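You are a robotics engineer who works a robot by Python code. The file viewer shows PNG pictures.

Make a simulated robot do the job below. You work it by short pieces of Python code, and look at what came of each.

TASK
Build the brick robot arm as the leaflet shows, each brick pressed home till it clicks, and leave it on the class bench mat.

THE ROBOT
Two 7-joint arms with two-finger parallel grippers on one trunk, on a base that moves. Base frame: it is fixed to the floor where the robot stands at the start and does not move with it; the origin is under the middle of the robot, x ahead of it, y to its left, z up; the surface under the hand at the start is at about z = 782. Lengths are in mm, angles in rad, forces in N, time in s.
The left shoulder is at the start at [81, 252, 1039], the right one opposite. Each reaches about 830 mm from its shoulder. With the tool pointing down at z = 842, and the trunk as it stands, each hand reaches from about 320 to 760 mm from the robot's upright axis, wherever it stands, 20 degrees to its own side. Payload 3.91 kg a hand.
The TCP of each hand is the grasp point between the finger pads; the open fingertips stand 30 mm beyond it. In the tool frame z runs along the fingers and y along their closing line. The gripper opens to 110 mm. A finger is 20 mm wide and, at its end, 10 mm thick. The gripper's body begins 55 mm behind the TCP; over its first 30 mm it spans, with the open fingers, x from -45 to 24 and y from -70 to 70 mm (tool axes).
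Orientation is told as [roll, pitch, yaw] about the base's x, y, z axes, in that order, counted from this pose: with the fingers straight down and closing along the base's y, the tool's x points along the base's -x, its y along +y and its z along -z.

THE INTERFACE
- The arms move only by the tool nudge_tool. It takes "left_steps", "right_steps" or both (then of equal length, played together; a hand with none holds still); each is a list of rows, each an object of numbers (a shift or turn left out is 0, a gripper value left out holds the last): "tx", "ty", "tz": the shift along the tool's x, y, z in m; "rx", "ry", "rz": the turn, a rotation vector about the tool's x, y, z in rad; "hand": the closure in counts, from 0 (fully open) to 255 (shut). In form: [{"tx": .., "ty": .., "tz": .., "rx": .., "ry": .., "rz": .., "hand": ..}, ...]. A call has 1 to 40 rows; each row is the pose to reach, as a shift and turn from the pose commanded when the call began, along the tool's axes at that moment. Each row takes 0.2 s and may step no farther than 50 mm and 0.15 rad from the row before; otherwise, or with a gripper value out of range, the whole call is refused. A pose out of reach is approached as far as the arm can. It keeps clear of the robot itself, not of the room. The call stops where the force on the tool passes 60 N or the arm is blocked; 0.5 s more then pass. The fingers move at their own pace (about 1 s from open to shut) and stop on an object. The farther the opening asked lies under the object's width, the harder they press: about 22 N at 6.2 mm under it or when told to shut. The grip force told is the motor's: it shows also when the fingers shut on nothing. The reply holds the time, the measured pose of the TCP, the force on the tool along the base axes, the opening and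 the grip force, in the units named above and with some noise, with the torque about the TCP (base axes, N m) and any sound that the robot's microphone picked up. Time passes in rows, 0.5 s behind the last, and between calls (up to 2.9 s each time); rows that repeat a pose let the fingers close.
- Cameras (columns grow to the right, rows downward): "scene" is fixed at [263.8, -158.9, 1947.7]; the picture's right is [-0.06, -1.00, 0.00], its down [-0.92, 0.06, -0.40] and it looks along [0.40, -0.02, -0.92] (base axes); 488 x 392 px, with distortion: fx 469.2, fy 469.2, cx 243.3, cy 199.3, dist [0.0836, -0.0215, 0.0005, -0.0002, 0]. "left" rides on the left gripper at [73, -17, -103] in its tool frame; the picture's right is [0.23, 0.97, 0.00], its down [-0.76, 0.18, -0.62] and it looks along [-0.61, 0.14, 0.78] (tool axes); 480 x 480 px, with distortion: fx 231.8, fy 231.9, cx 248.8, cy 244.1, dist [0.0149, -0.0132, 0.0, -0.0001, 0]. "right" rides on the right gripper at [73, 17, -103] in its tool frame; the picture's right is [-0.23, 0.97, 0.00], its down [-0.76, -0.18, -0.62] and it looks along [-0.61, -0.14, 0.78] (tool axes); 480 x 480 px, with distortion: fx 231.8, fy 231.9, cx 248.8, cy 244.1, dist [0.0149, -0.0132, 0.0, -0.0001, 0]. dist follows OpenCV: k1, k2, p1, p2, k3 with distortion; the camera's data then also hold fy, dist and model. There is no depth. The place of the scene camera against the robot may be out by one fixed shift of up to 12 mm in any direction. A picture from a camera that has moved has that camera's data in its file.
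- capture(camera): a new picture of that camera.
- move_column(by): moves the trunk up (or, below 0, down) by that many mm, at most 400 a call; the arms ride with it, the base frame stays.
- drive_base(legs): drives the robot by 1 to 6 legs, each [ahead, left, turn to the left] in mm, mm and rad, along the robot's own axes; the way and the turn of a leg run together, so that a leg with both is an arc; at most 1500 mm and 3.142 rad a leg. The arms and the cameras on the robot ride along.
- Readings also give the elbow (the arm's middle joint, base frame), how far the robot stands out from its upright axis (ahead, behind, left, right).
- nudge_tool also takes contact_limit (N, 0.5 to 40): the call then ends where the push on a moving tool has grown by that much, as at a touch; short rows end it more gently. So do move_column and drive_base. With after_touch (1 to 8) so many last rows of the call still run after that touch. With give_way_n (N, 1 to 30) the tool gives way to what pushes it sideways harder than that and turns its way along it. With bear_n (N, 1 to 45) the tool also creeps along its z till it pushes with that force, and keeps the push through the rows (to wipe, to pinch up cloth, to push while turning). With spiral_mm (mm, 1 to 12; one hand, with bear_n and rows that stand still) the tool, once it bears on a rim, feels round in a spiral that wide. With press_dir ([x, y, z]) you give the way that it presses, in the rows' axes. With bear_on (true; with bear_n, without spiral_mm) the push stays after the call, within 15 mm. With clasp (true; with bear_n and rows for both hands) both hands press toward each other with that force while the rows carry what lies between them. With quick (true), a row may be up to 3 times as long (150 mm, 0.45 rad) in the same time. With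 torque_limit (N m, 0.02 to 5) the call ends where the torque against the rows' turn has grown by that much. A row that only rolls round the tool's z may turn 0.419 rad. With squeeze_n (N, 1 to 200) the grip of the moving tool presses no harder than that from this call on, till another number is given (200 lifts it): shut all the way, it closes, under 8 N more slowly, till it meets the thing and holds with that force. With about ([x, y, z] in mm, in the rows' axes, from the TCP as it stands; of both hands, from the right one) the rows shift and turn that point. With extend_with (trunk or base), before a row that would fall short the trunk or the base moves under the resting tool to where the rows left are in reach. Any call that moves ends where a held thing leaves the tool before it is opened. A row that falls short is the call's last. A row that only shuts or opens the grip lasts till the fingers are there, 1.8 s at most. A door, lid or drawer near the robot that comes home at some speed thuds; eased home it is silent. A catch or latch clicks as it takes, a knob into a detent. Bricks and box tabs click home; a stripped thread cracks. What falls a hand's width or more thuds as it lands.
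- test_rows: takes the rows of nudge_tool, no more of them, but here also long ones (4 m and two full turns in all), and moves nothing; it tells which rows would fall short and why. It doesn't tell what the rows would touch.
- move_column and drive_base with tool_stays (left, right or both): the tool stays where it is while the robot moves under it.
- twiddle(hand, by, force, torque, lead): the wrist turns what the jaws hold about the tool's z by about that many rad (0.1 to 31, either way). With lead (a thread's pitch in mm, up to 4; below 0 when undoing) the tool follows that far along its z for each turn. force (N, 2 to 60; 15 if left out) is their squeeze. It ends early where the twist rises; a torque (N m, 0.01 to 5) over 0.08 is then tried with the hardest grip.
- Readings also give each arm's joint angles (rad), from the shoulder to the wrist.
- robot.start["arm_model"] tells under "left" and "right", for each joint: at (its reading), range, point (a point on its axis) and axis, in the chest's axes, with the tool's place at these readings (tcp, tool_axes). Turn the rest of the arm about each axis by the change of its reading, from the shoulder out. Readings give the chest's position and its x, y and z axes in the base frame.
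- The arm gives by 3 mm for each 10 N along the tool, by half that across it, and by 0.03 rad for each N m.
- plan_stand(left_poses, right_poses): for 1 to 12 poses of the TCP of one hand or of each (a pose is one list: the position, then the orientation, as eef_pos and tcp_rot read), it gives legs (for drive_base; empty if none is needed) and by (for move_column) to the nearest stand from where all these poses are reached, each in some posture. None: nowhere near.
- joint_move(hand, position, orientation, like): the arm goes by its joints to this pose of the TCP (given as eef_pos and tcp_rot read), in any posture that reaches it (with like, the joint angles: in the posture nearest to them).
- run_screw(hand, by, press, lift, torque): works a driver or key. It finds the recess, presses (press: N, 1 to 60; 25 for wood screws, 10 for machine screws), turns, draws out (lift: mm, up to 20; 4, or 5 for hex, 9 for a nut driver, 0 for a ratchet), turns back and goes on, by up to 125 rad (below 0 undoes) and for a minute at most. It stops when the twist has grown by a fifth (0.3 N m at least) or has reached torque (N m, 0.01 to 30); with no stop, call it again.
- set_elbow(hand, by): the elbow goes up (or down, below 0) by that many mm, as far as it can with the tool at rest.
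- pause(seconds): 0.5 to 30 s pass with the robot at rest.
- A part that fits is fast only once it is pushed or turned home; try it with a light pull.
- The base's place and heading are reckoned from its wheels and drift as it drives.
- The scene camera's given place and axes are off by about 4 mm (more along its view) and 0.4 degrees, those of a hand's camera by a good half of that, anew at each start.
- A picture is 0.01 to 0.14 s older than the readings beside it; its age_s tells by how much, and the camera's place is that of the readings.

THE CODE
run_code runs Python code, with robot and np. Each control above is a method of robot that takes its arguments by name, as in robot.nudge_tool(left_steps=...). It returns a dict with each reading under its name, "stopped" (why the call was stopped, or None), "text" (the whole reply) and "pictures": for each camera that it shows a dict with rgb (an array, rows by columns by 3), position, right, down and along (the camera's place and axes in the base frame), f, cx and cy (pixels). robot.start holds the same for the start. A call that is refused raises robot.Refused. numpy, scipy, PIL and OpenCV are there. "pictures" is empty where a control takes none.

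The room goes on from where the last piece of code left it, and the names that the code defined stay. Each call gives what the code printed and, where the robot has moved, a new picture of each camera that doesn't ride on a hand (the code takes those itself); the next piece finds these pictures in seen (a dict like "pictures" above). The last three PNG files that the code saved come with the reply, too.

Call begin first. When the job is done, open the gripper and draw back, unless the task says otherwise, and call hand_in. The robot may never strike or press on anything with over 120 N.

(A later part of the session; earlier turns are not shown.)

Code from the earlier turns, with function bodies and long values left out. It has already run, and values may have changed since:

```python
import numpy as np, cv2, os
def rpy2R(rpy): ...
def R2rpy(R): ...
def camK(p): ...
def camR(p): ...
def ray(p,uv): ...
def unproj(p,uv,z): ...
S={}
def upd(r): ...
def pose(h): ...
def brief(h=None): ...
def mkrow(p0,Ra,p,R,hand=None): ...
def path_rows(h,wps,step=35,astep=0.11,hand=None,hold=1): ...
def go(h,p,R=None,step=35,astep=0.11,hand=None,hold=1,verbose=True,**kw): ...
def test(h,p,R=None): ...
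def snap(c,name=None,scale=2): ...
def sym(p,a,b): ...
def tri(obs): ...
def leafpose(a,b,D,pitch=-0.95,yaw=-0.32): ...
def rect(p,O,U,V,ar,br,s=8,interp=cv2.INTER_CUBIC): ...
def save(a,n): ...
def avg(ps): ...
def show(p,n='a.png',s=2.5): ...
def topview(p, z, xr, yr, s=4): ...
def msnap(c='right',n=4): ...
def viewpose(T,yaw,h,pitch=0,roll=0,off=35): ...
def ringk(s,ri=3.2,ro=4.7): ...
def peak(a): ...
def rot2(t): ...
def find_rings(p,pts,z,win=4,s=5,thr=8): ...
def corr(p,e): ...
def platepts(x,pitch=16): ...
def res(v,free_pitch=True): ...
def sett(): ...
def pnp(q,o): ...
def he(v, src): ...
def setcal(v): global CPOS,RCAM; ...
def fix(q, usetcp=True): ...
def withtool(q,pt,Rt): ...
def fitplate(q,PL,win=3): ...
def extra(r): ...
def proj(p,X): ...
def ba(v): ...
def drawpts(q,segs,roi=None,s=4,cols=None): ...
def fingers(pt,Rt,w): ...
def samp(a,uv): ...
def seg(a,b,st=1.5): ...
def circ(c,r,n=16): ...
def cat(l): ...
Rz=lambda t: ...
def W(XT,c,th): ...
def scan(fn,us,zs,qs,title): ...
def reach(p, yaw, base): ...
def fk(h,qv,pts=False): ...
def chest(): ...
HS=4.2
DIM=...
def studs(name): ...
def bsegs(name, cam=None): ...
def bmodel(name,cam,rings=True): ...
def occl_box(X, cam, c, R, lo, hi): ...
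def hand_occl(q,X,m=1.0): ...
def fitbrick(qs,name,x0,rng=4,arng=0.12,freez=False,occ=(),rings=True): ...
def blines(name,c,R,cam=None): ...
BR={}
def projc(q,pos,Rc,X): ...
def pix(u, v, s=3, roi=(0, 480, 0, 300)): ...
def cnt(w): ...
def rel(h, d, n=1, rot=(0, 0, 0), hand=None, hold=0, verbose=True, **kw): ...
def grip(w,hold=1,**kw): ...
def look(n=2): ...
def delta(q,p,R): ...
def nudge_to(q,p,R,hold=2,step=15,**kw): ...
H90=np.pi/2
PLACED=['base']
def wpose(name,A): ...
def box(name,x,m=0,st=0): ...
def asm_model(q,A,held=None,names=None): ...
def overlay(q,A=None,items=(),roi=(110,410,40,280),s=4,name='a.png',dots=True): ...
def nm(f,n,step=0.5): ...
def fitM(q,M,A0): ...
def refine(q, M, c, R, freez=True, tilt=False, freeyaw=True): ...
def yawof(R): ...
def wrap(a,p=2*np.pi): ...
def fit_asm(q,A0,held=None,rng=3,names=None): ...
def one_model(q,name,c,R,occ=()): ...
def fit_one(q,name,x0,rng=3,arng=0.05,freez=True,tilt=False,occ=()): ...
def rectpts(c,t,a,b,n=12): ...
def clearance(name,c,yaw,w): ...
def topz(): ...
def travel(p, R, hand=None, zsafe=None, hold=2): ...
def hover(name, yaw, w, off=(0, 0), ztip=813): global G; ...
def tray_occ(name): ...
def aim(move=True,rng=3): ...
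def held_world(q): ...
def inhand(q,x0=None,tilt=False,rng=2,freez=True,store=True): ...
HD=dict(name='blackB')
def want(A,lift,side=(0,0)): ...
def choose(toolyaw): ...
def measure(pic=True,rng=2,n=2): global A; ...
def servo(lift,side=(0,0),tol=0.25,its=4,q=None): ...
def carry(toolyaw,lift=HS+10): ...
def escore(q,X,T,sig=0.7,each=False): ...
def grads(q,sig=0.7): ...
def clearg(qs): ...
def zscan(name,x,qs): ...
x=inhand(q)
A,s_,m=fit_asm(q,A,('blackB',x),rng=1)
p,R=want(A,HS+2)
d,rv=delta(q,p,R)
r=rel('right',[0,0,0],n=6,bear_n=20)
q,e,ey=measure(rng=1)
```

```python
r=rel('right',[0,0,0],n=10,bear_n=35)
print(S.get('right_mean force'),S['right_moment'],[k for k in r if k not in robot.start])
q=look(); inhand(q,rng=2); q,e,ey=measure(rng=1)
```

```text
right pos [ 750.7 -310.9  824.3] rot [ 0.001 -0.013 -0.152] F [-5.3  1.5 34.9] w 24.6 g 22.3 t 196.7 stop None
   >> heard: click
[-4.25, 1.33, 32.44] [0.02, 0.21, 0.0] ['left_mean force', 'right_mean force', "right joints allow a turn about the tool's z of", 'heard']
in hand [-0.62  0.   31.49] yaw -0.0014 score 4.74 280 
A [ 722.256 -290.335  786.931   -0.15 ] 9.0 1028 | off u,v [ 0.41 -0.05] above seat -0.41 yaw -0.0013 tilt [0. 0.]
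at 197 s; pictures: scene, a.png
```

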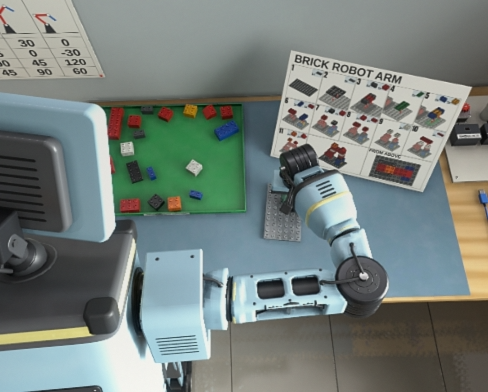

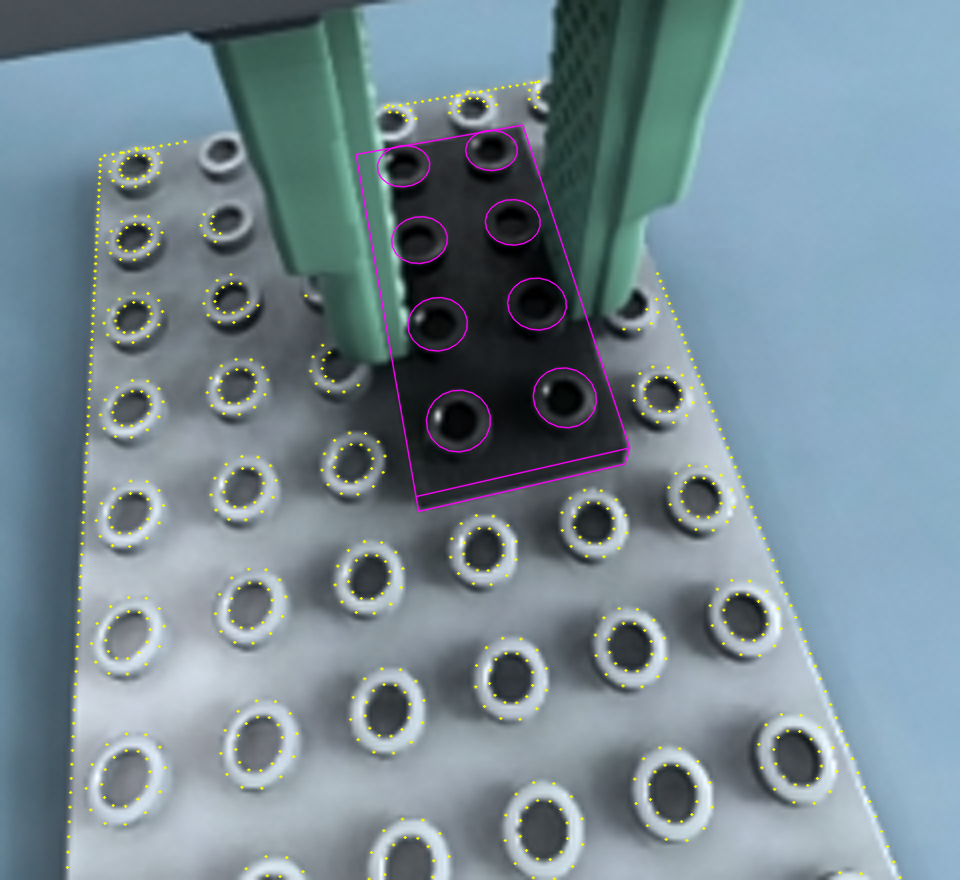

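```python
sett(); brief('right')
f=S['right_contact_force'][2]
if f>4: rel('right',[0,0,0.28*(f-2)],n=3,hold=1)
```

```text
right pos [ 750.7 -310.9  824.3] rot [ 0.001 -0.013 -0.152] F [-5.1  1.9 36. ] w 24.6 g 22.6 t 197.2 stop None
right pos [ 750.9 -310.9  824.3] rot [ 0.002 -0.01  -0.151] F [-1.6  2.  14.6] w 24.6 g 22.4 t 198.1 stop None
at 198 s; pictures: scene
```

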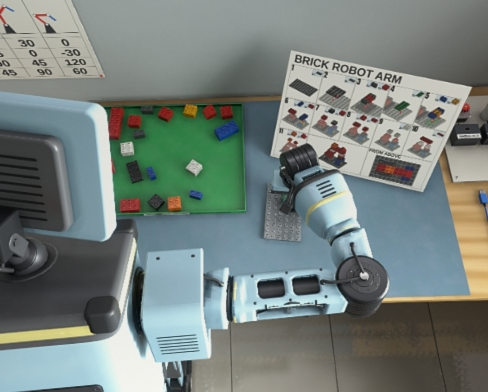

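```python
def unload():
    for i in range(4):
        f=S['right_contact_force'][2]
        if f<3: break
        rel('right',[0,0,(f-1)/2.5],n=2,hold=1,verbose=False)
    brief('right')
def release(extra_w=8,up=35):
    unload(); w=S['right_width']
    grip(w+extra_w,hold=2,verbose=False)
    rel('right',[0,0,up],n=4,hold=2)
def check(name):
    global A
    q=look(); A,s_,m=fit_asm(q,A)
    x0=wpose(name,A); occ=[box(j,wpose(j,A)) for j in PLACED if j!=name and j!='base']
    x,s2,n,up=fit_one(q,name,x0,rng=0,occ=occ,tilt=True)
    print('A',A.round(3),'|',name,'off',(Rz(A[3]).T@(x[:3]-x0[:3])).round(2),'yaw',round(x[3]-x0[3],4),'tilt',up[:2].round(3),round(s2,1),n)
    overlay(q,A,roi=(110,410,20,280),s=4); return q
def done():
    name=HD['name']; PLACED.append(name); BR.pop(name,None); return check(name)
release(); q=done()
```

```text
right pos [ 751.  -311.3  824.3] rot [ 0.003 -0.008 -0.149] F [-0.7  2.9  2.4] w 24.6 g 22.4 t 198.9 stop None
right pos [ 749.3 -310.6  859.5] rot [ 0.003 -0.008 -0.149] F [-0.2  0.3  0.7] w 32.7 g 0.2 t 201.1 stop None
A [ 721.45  -290.677  786.918   -0.15 ] | blackB off [ 0.56  0.03 -1.14] yaw -0.0006 tilt [-0.01  -0.014] 5.8 393
at 201 s; pictures: scene, a.png
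```

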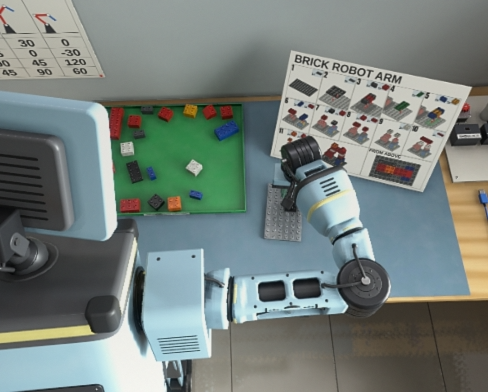

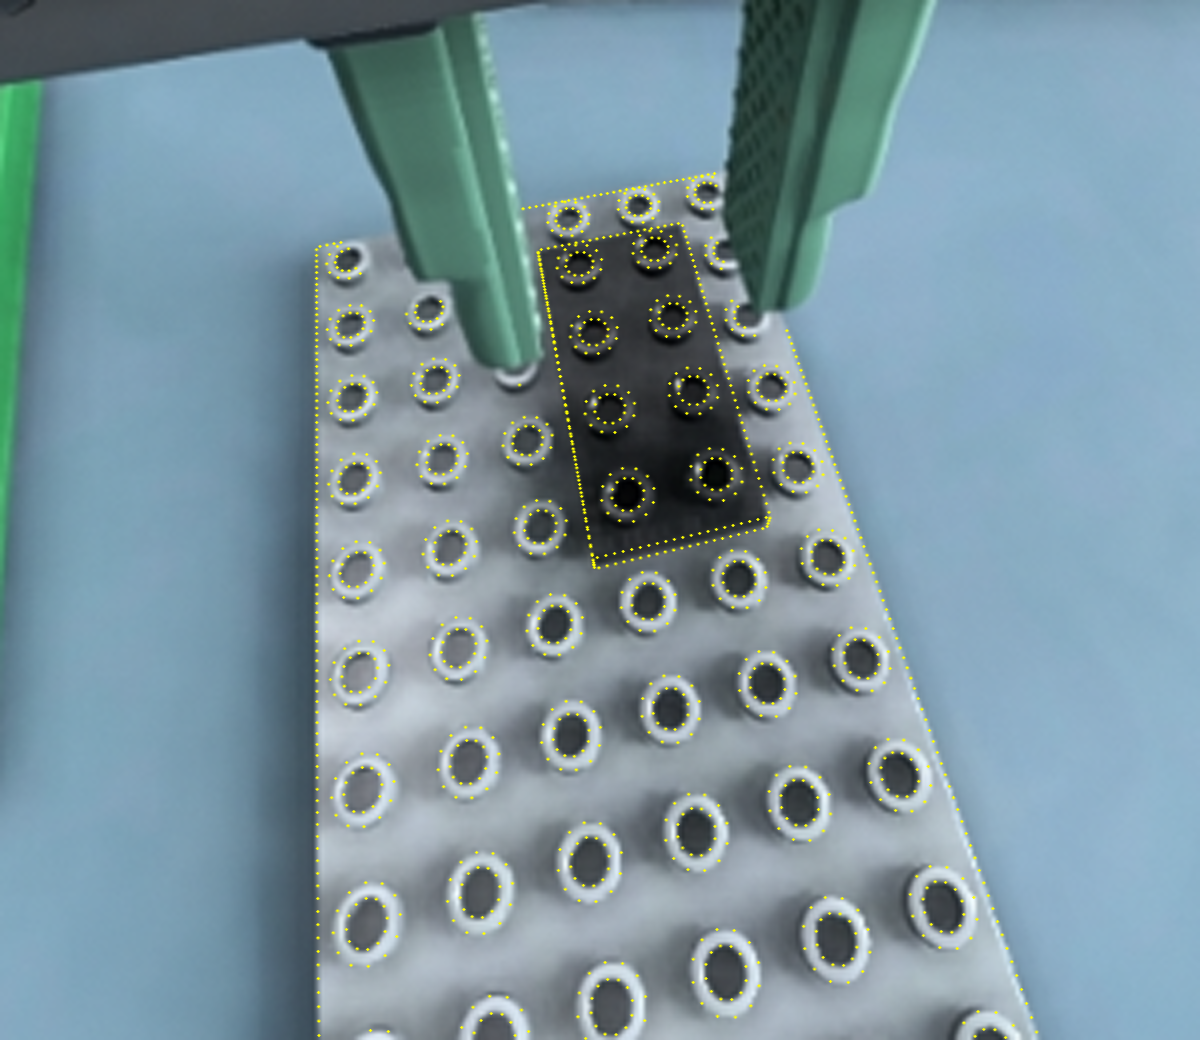

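```python
q=hover('blackA',-1.26,72,ztip=815)
d,rv=G['d']; rel('right',d+[0,0,-14],n=3,rot=rv,hold=2); q=aim(rng=1)
```

```text
right pos [863.7 107.9 844. ] rot [-0.002  0.006 -1.261] F [-1.1 -0.2 -0.5] w 72.1 g 0.0 t 205.6 stop None
blackA was [865.337 108.599 790.4     0.308] now [865.449 108.325 790.53    0.304] 4.99 368
delta [3.049 0.357 0.   ] [-0.005 -0.004 -0.005] tips over top 23.54 [(7.6, 'whiteA'), (24.2, 'blueA')]
right pos [867.3 108.6 830.8] rot [ 0.003 -0.002 -1.262] F [0.  0.6 0.2] w 72.1 g 0.0 t 206.7 stop None
blackA was [865.449 108.325 790.53    0.304] now [865.673 108.12  790.224   0.305] 4.95 368
delta [-1.956 -0.081  0.   ] [ 0.003  0.003 -0.005] tips over top 10.46 [(7.4, 'whiteA'), (23.8, 'blueA')]
at 207 s; pictures: scene, a.png
```

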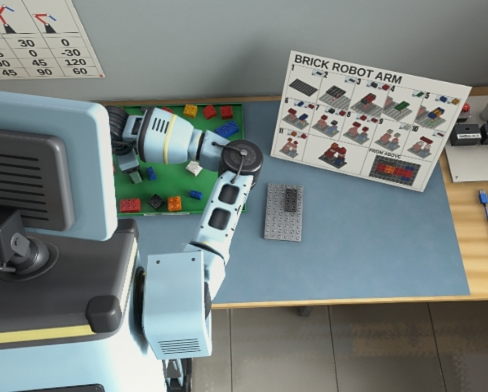

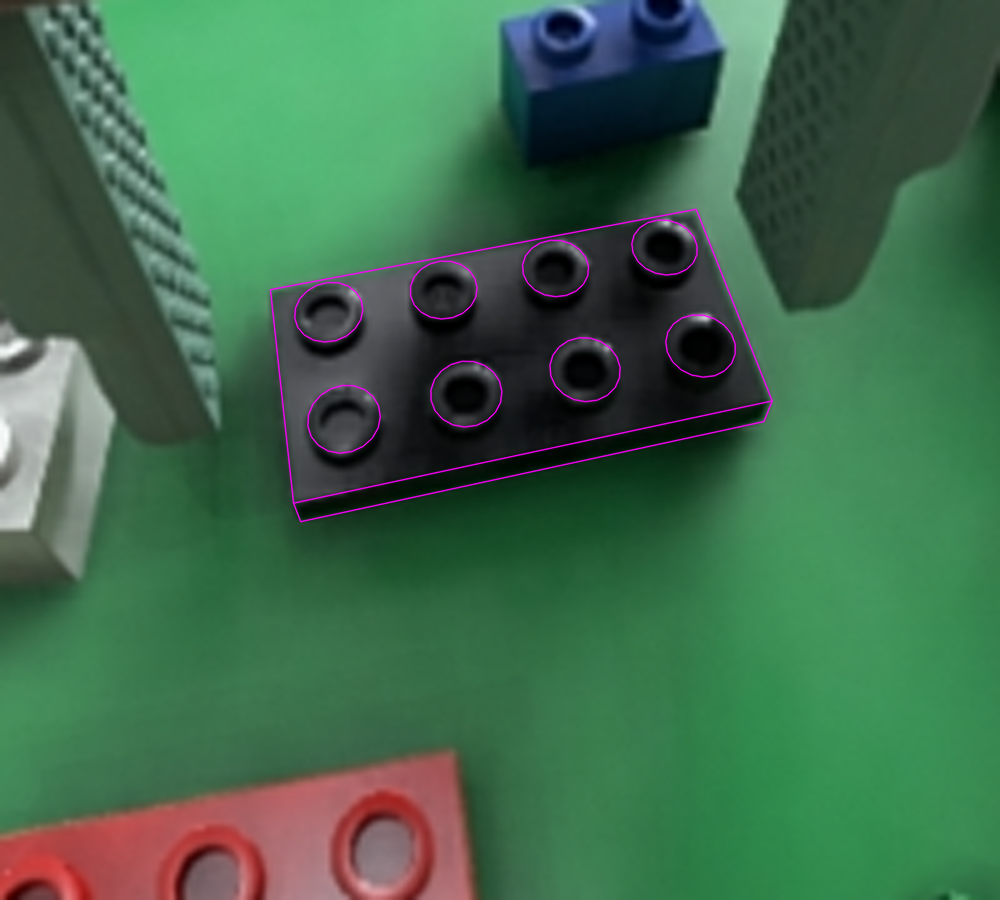

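```python
def descend_to(gap,tol=0.6):
    for i in range(3):
        d,rv=G['d']; dz=gap-G['gap']
        if i>0 and abs(dz)<tol and np.linalg.norm(d[:2])<1.0: break
        rel('right',0.8*d+[0,0,dz],n=max(1,int(abs(dz)/2)),rot=0.8*rv,hold=2,contact_limit=4,verbose=False)
        st=S['stopped']; aim(rng=1)
        if st: break
def take(up=25):
    global HD
    name=G['name']; grip(0,hold=2); HD=dict(name=name)
    q=look(3); x=inhand(q,BR[name])
    rel('right',[0,0,up],n=4,hold=2)
    q=look(3); x=inhand(q); inhand(q,tilt=True,store=False,rng=0)
    overlay(q,None,[(name,x)],roi=(150,350,90,270),s=5); return q
descend_to(-2.8)
q=take()
```

```text
blackA was [865.673 108.12  790.224   0.305] now [864.982 107.658 790.275   0.305] 4.93 368
delta [-1.108  0.327  0.   ] [0.005 0.002 0.005] tips over top -2.9 [(8.1, 'whiteA'), (23.7, 'blueA')]
blackA was [864.982 107.658 790.275   0.305] now [865.396 107.821 790.141   0.304] 4.67 368
delta [-1.104  0.688  0.   ] [-0.006  0.002 -0.006] tips over top -2.84 [(7.7, 'whiteA'), (23.7, 'blueA')]
blackA was [865.396 107.821 790.141   0.304] now [866.118 108.202 789.674   0.304] 4.81 368
delta [ 0.633 -0.567  0.   ] [ 0.003 -0.007  0.004] tips over top -3.06 [(7.0, 'whiteA'), (23.8, 'blueA')]
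right pos [866.  109.1 816.2] rot [-0.008  0.001 -1.269] F [-0.2 -0.2 -0.6] w 63.2 g 22.4 t 211.1 stop None
in hand [-0.76 -0.01 27.12] yaw 1.5684 score 4.61 338 
right pos [866.4 108.7 842.5] rot [-0.008  0.001 -1.269] F [ 0.  -0.5 -0.5] w 63.2 g 22.0 t 212.4 stop None
in hand [-0.48  0.15 26.65] yaw 1.5706 score 5.26 338 
in hand [-0.53  0.16 26.73] yaw 1.5709 score 5.17 352 ('tilt', array([-0.004, -0.007, -1.   ]))
at 212 s; pictures: scene, a.png
```

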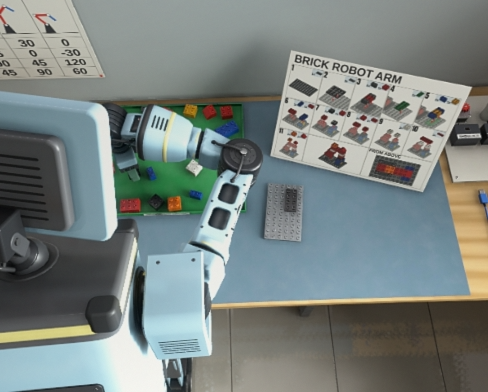

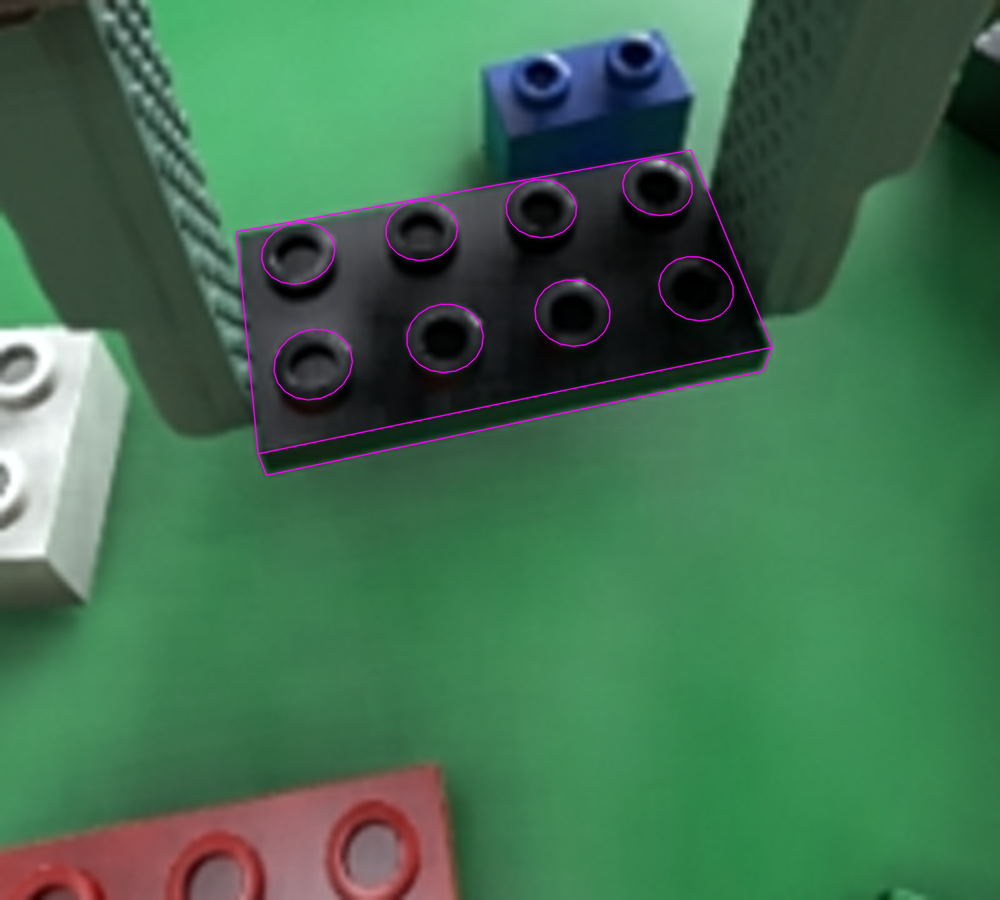

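```python
def step_to(q,lift,side=(0,0),gain=0.8,**kw):
    p,R=want(A,lift,side); d,rv=delta(q,p,R); d[:2]*=gain
    if np.linalg.norm(rv[:2])<0.007: rv[:2]=0
    rv*=0.7
    return rel('right',d,n=max(2,int(np.ceil(abs(d[2])/1.5))),rot=rv,hold=2,verbose=False,**kw)
def approach(q,lifts,side=(0,0)):
    for l in lifts:
        step_to(q,l,side,contact_limit=3); st=S['stopped']
        q,e,ey=measure(pic=(l==lifts[-1]) or bool(st),rng=2)
        if st: break
    return q,e,ey
q,e,ey=carry(-1.72,lift=20)
inhand(q,store=False)
q,e,ey=approach(q,[15,11,8],side=(0,0.5))
inhand(q,store=False)
```

```text
heading error 0.000906370199658113
right pos [ 756.8 -278.6  840.1] rot [ 0.     0.004 -1.719] F [ 0.4  0.4 -0.8] w 63.2 g 22.1 t 217.0 stop None
A [ 722.862 -291.59   787.54    -0.15 ] 8.2 1156 | off u,v [-0.54  0.81] above seat 19.81 yaw 0.0021 tilt [-0.007 -0.003]
in hand [-0.56  0.36 26.51] yaw 1.5703 score 5.92 352 
A [ 720.998 -291.909  787.555   -0.149] 8.1 1150 | off u,v [-1.27  0.91] above seat 14.44 yaw 0.0018 tilt [ 0.002 -0.002]
A [ 721.622 -291.688  787.328   -0.149] 7.9 1169 | off u,v [-0.81 -0.21] above seat 10.55 yaw 0.0018 tilt [ 0.002 -0.002]
A [ 721.912 -291.544  786.756   -0.15 ] 8.0 1109 | off u,v [ 0.21 -0.12] above seat 8.58 yaw -0.0069 tilt [ 0.001 -0.   ]
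in hand [-0.48  0.2  26.57] yaw 1.5706 score 5.72 352
at 221 s; pictures: scene, a.png
```

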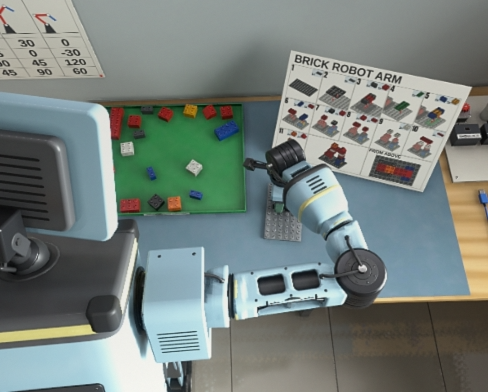

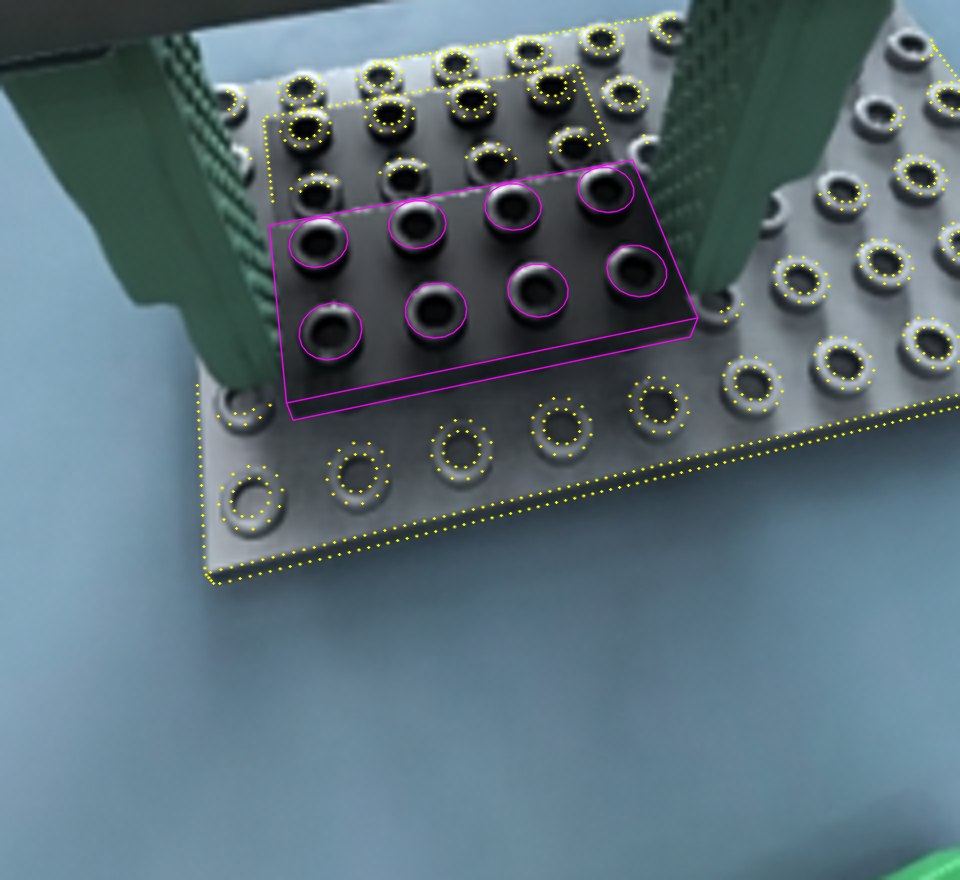

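```python
q,e,ey=approach(q,[5.5],side=(0,0.4))
if not S['stopped']: q,e,ey=approach(q,[-0.5],side=(0,0.0))
print(S['stopped'],S['right_contact_force'])
inhand(q,store=False,tilt=True)
```

```text
A [ 721.579 -291.989  787.072   -0.149] 7.7 1086 | off u,v [0.08 0.85] above seat 6.01 yaw 0.0013 tilt [ 0.002 -0.001]
   >> stopped in row 4 (right hand): the force on the tool changed by as much as was asked; the commanded pose now lies on the row's line, as far along as the tool got
A [ 721.26  -290.997  787.819   -0.149] 7.9 1063 | off u,v [0.14 0.84] above seat 4.12 yaw 0.0009 tilt [ 0.001 -0.002]
stopped in row 4 (right hand): the force on the tool changed by as much as was asked; the commanded pose now lies on the row's line, as far along as the tool got [-0.2, -0.6, 1.0]
in hand [-0.63  0.17 26.7 ] yaw 1.5707 score 5.77 352 ('tilt', array([ 0.01 , -0.008, -1.   ]))
at 223 s; pictures: scene, a.png
```

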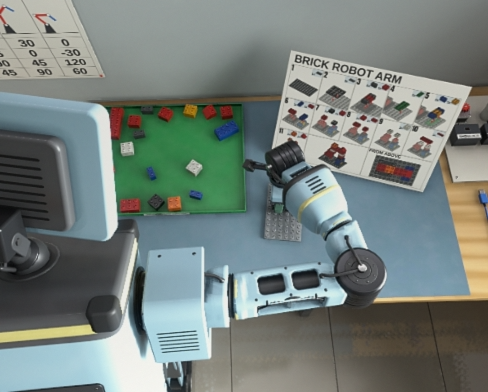

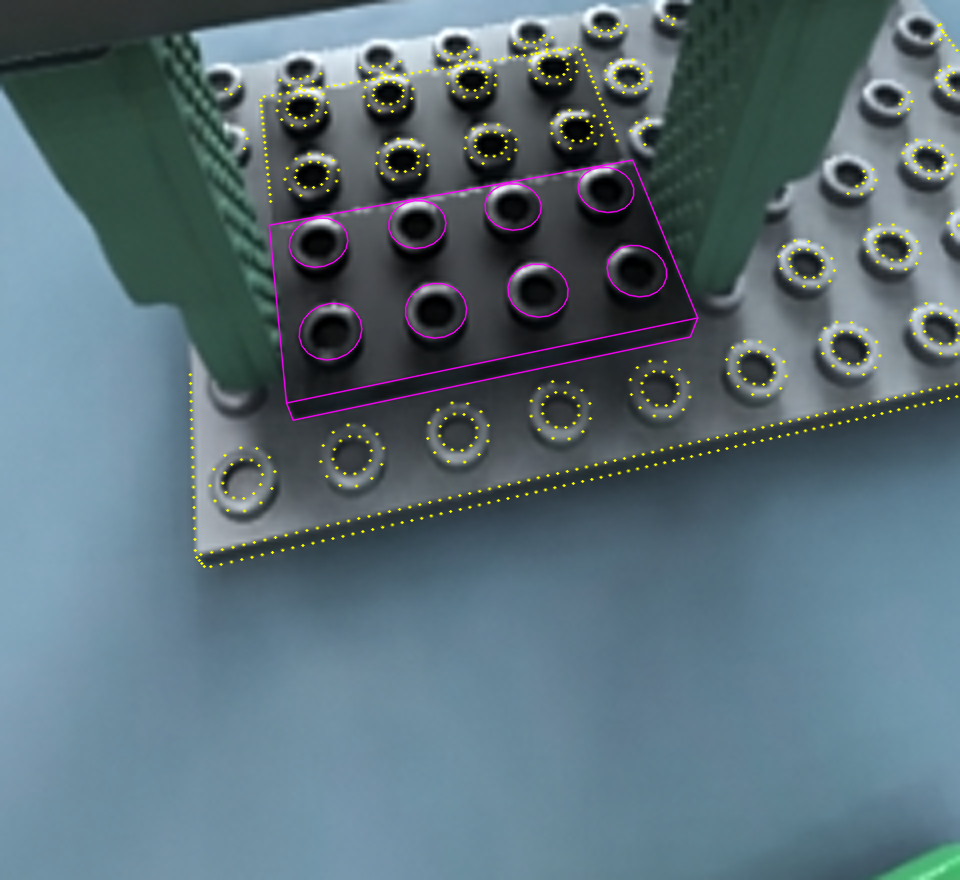

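```python
rel('right',Rz(A[3])@[-0.1,-0.9,0],n=3,hold=3,bear_n=3)
q=look(); inhand(q,store=False,tilt=True); q,e,ey=measure()
```

```text
right pos [ 755.6 -280.9  824.8] rot [-0.008  0.001 -1.716] F [0.6 0.4 3.6] w 63.2 g 22.1 t 224.5 stop None
in hand [-0.55  0.35 26.51] yaw 1.5701 score 5.72 352 ('tilt', array([ 0.006, -0.004, -1.   ]))
A [ 721.871 -291.914  787.554   -0.145] 7.9 1070 | off u,v [-0.01 -0.06] above seat 3.37 yaw -0.0014 tilt [ 0.001 -0.001]
at 225 s; pictures: scene, a.png
```

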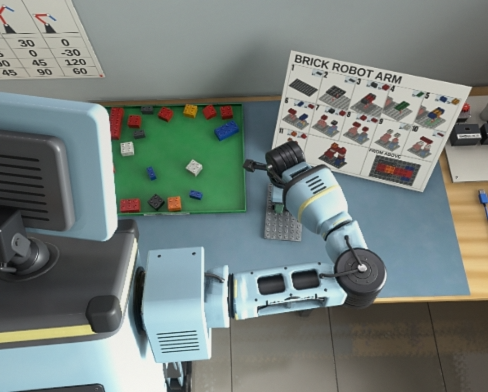

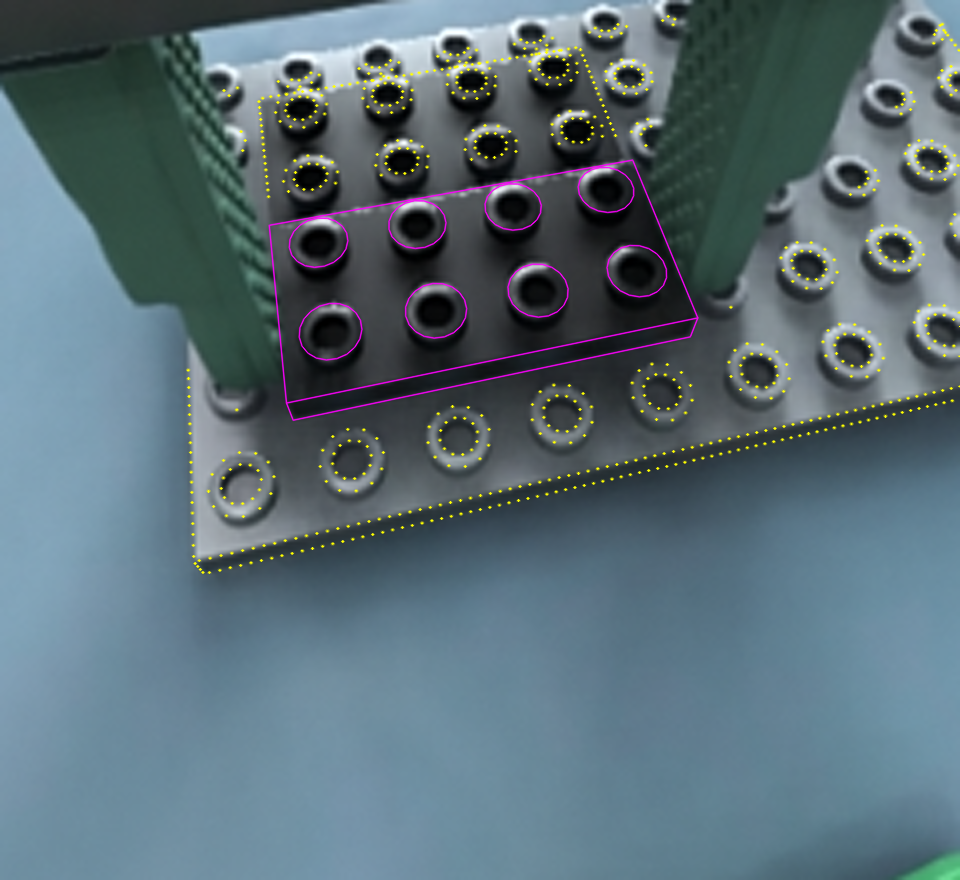

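```python
rel('right',[0,0,0],n=6,bear_n=12)
q=look(); inhand(q,store=False,tilt=True); q,e,ey=measure(pic=False)
release(extra_w=6,up=16); q=done()
```

```text
right pos [ 755.5 -280.9  824.4] rot [-0.004  0.002 -1.718] F [ 0.3 -0.3 11.8] w 63.2 g 22.1 t 225.9 stop None
in hand [-0.58  0.2  26.62] yaw 1.5723 score 5.79 352 ('tilt', array([ 0.01, -0.01, -1.  ]))
A [ 721.657 -292.478  789.208   -0.146] 8.0 1067 | off u,v [-0.08 -0.04] above seat 2.87 yaw -0.0012 tilt [-0.004 -0.002]
right pos [ 755.5 -280.9  824.4] rot [-0.004  0.002 -1.718] F [1.7 0.  2. ] w 63.2 g 22.3 t 226.6 stop None
right pos [ 756.3 -279.8  839.4] rot [-0.004  0.002 -1.718] F [ 0.7 -0.4  0.5] w 68.9 g 0.0 t 228.9 stop None
A [ 722.256 -291.845  787.639   -0.146] | blackA off [0.01 1.23 2.  ] yaw 0.0019 tilt [0.019 0.067] 4.5 368
at 229 s; pictures: scene, a.png
```

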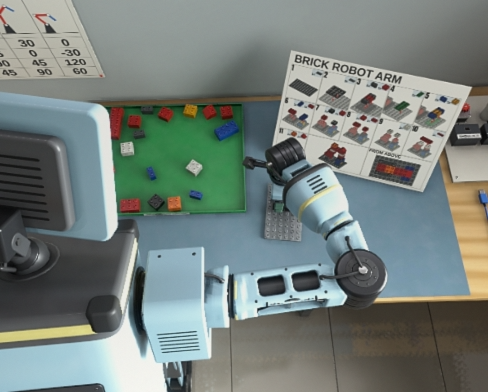

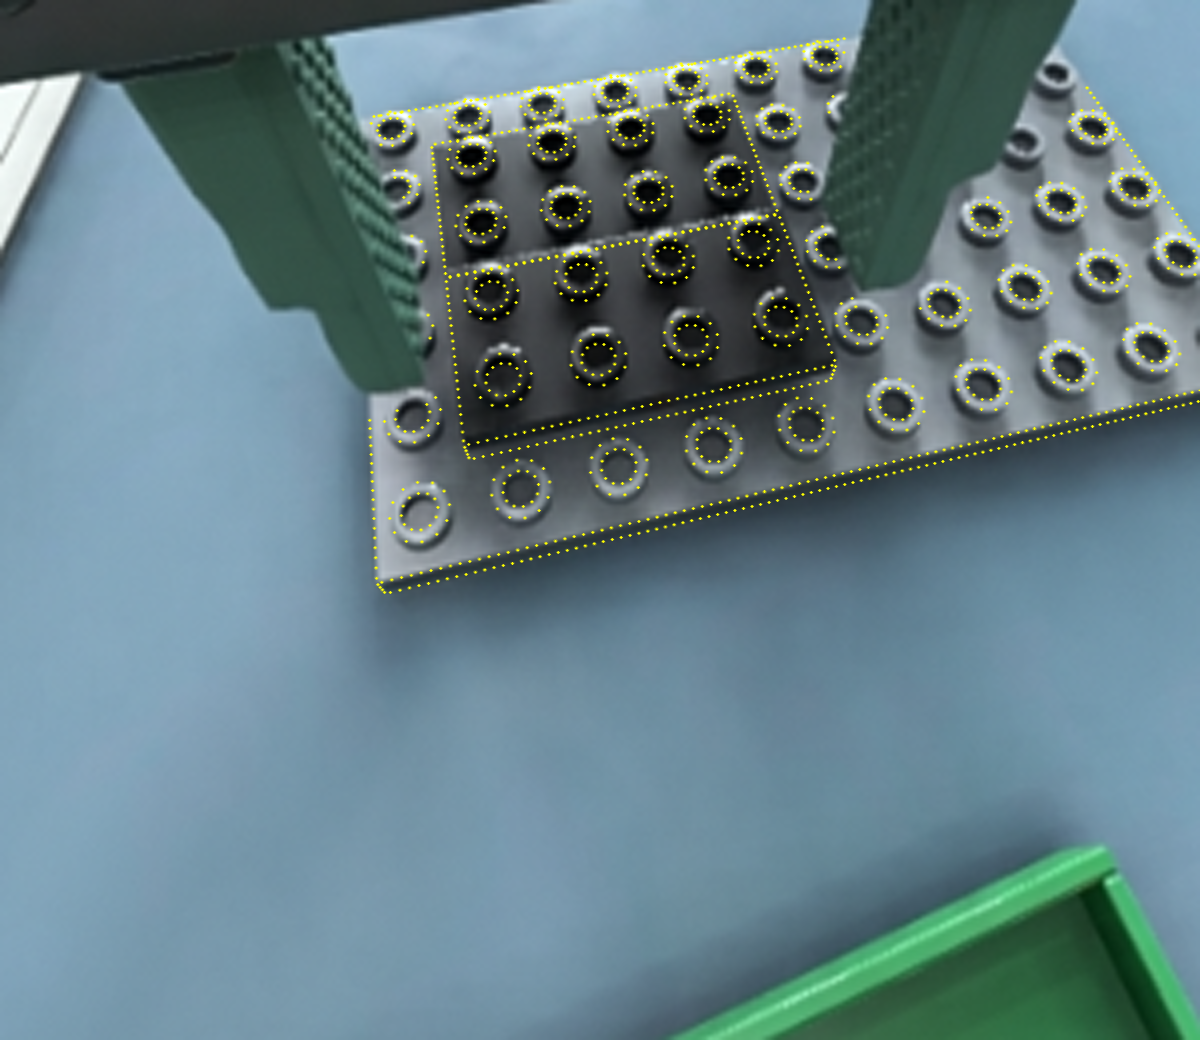

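```python
x0=wpose('blackA',A)
for dz in(1.5,3):
    x,s2,n,up=fit_one(q,'blackA',x0+[0,0,dz,0],rng=0,tilt=True); print((Rz(A[3]).T@(x[:3]-x0[:3])).round(2),round(x[3]-x0[3],4),up.round(3),s2)
def press_top(name,w,toolyaw,force=35,off=(0,0),proud=3,n=12):
    global A
    x=wpose(name,A); k=np.round((toolyaw-A[3])/H90); R=rpy2R([0,0,A[3]+k*H90])
    grip(w,hold=3,verbose=False)
    for h in (6,3):
        q=look(); A,_,_=fit_asm(q,A); x=wpose(name,A)
        p=x[:3]+Rz(A[3])@[off[0],off[1],0]+[0,0,HS+proud+30+h]; d,rv=delta(q,p,R); print('d',d.round(2))
        if np.linalg.norm(rv[:2])<0.007: rv[:2]=0
        rel('right',d,n=max(2,int(np.linalg.norm(d)/4)),rot=rv*0.8,hold=2,verbose=False,contact_limit=3)
    rel('right',[0,0,-8],n=8,contact_limit=3,verbose=False)
    r=rel('right',[0,0,0],n=n,bear_n=force)
    return r.get('heard')
print(press_top('blackA',38,-1.72))
unload(); rel('right',[0,0,25],n=3,hold=2); q=check('blackA')
```

```text
[ 0.   -0.3   2.63] -0.003 [-0.003  0.008  1.   ] 5.958021742510442
[ 0.01 -0.3   2.62] -0.0029 [-0.003  0.008  1.   ] 5.958016857693771
d [ 0.   -1.24 -1.82]
d [ 1.16  0.71 -2.6 ]
   >> stopped in row 5 (right hand): the force on the tool changed by as much as was asked; the commanded pose now lies on the row's line, as far along as the tool got
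right pos [ 756.1 -280.4  828.3] rot [-0.001 -0.002 -1.719] F [-4.7 -1.3 34.7] w 37.5 g 0.0 t 236.5 stop None
   >> heard: click
click
right pos [ 756.3 -280.5  828.7] rot [-0.008  0.001 -1.721] F [0.5 0.  0.2] w 37.9 g 0.0 t 237.9 stop None
right pos [ 756.8 -281.4  854. ] rot [-0.009  0.001 -1.721] F [-0.5  0.8  0.8] w 37.9 g 0.0 t 239.1 stop None
A [ 721.826 -291.555  787.08    -0.148] | blackA off [ 0.04 -0.24 -0.49] yaw -0.0079 tilt [ 0.01 -0.  ] 6.2 307
at 239 s; pictures: scene, a.png
```

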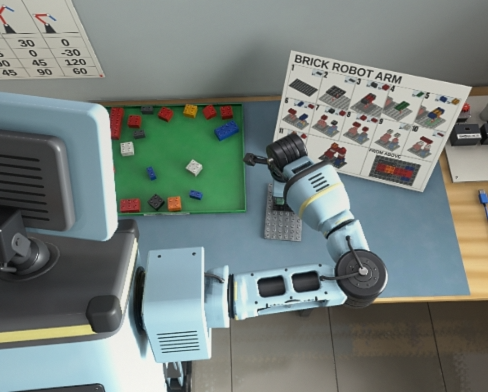

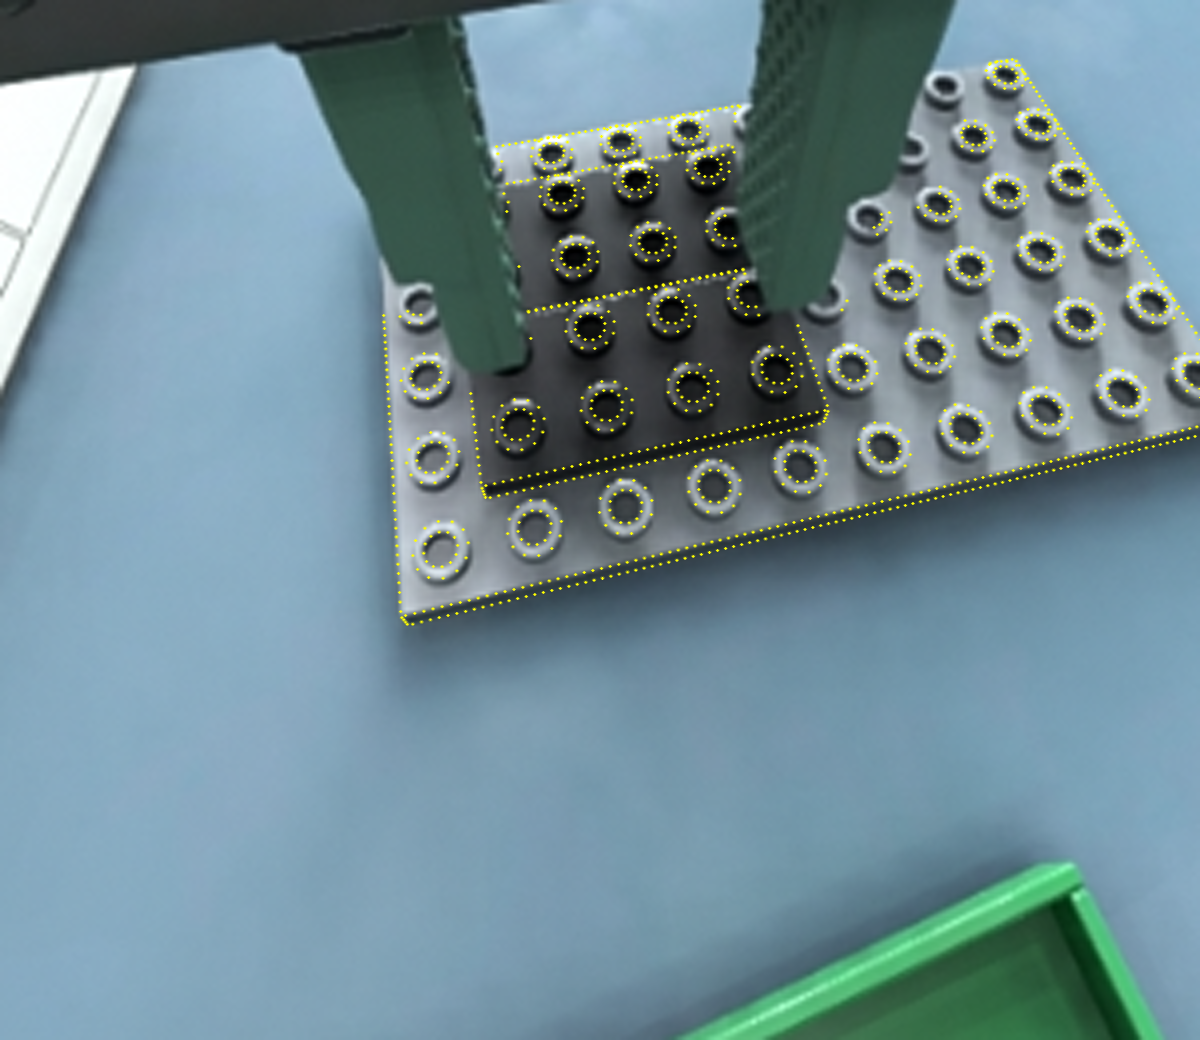

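```python
def descend_to(gap,tol=0.8):
    for i in range(3):
        d,rv=G['d']; dz=gap-G['gap']
        if i>0 and abs(dz)<tol and np.linalg.norm(d[:2])<1.3 and abs(rv[2])<0.03: break
        rv=rv.copy()
        if np.linalg.norm(rv[:2])<0.007: rv[:2]=0
        rel('right',0.7*d+[0,0,dz],n=max(1,int(abs(dz)/2.5)),rot=0.8*rv,hold=2,contact_limit=4,verbose=False)
        st=S['stopped']; aim(rng=1)
        if st: break
def pick(name,yaw,w,gap=-10,off=(0,0)):
    hover(name,yaw,w,off,ztip=820)
    descend_to(7.5 if DIM[name][2]>10 else 10,tol=2)
    descend_to(gap)
    return take()
q=pick('greyA',0.13,41)
```

```text
right pos [980.2  98.2 850.5] rot [-0.005 -0.005  0.139] F [ 0.2 -0.7  0.5] w 41.0 g 0.1 t 243.6 stop None
greyA was [979.547  97.05  803.2     1.706] now [980.149  96.355 802.601   1.725] 5.15 177
delta [ 0.807 -1.719  0.   ] [0.005 0.006 0.016] tips over top 17.72 [(14.6, 'whiteA'), (20.3, 'redA')]
greyA was [980.149  96.355 802.601   1.725] now [980.478  97.306 801.755   1.719] 4.8 177
delta [ 1.604 -1.028  0.   ] [-0.005 -0.004  0.001] tips over top 7.96 [(15.2, 'whiteA'), (19.9, 'redA')]
greyA was [980.478  97.306 801.755   1.719] now [980.305  97.19  801.075   1.718] 4.87 155
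delta [ 0.862 -0.046  0.   ] [-0.004 -0.003  0.   ] tips over top 8.39 [(15.1, 'whiteA'), (20.1, 'redA')]
greyA was [980.305  97.19  801.075   1.718] now [980.525  96.844 801.167   1.711] 4.74 155
delta [0.787 0.245 0.   ] [-0.005 -0.004 -0.007] tips over top -9.39 [(15.4, 'whiteA'), (19.6, 'redA')]
right pos [980.2  96.3 822.7] rot [0.004 0.005 0.154] F [-0.1  0.6 -0.1] w 30.7 g 21.9 t 248.8 stop None
in hand [-1.05 -0.05 20.81] yaw 1.5687 score 4.57 115 
right pos [981.5  95.5 845.2] rot [0.004 0.005 0.154] F [ 0.1  0.5 -0.1] w 30.7 g 22.2 t 250.1 stop None
in hand [-1.44 -0.16 21.53] yaw 1.57 score 5.22 115 
in hand [-1.54 -0.18 21.7 ] yaw 1.5706 score 5.23 115 ('tilt', array([-0.007,  0.002, -1.   ]))
at 250 s; pictures: scene, a.png
```

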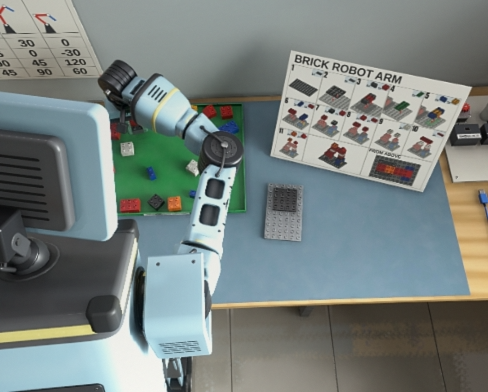

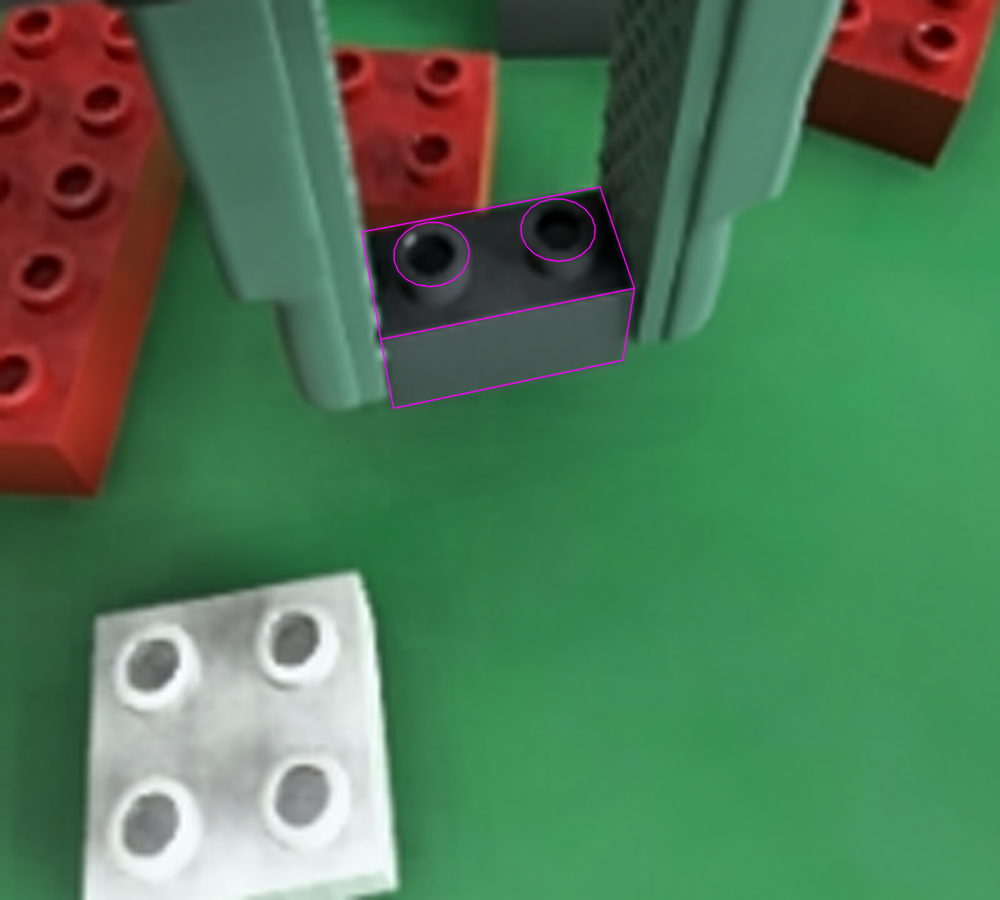

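```python
def setz(z):
    c=HD['c']+HD['R']@[0,0,-3]; l=c-CPOS; l/=l[2]; HD['c']=HD['c']+l*(z-HD['c'][2])
setz(20.7); print(HD['c'])
q,e,ey=carry(-1.72,lift=18)
inhand(q,store=False)
q,e,ey=approach(q,[12,8.5,6])
inhand(q,store=False)
```

```text
[-0.939 -0.055 20.7  ]
heading error 0.00208439273222627
right pos [ 747.6 -316.8  851.7] rot [ 0.01   0.004 -1.717] F [ 0.1 -0.6 -0.3] w 30.7 g 22.1 t 254.6 stop None
A [ 722.141 -291.921  786.959   -0.148] 7.9 1838 | off u,v [-3.15  2.8 ] above seat 19.37 yaw 0.0012 tilt [-0.006 -0.   ]
in hand [-0.9  -0.16 20.81] yaw 1.565 score 5.85 114 
A [ 721.914 -291.524  787.061   -0.148] 7.6 1841 | off u,v [ 0.56 -0.69] above seat 11.7 yaw 0.0016 tilt [-0.005 -0.002]
A [ 721.701 -291.653  786.504   -0.148] 7.9 1825 | off u,v [0.36 0.23] above seat 8.69 yaw 0.0013 tilt [-0.005 -0.001]
A [ 721.92  -291.891  787.891   -0.147] 8.0 1824 | off u,v [-0.55 -0.95] above seat 5.74 yaw -0.0079 tilt [-0.005 -0.002]
in hand [-1.1  -0.19 21.06] yaw 1.5566 score 5.84 115
at 258 s; pictures: scene, a.png
```

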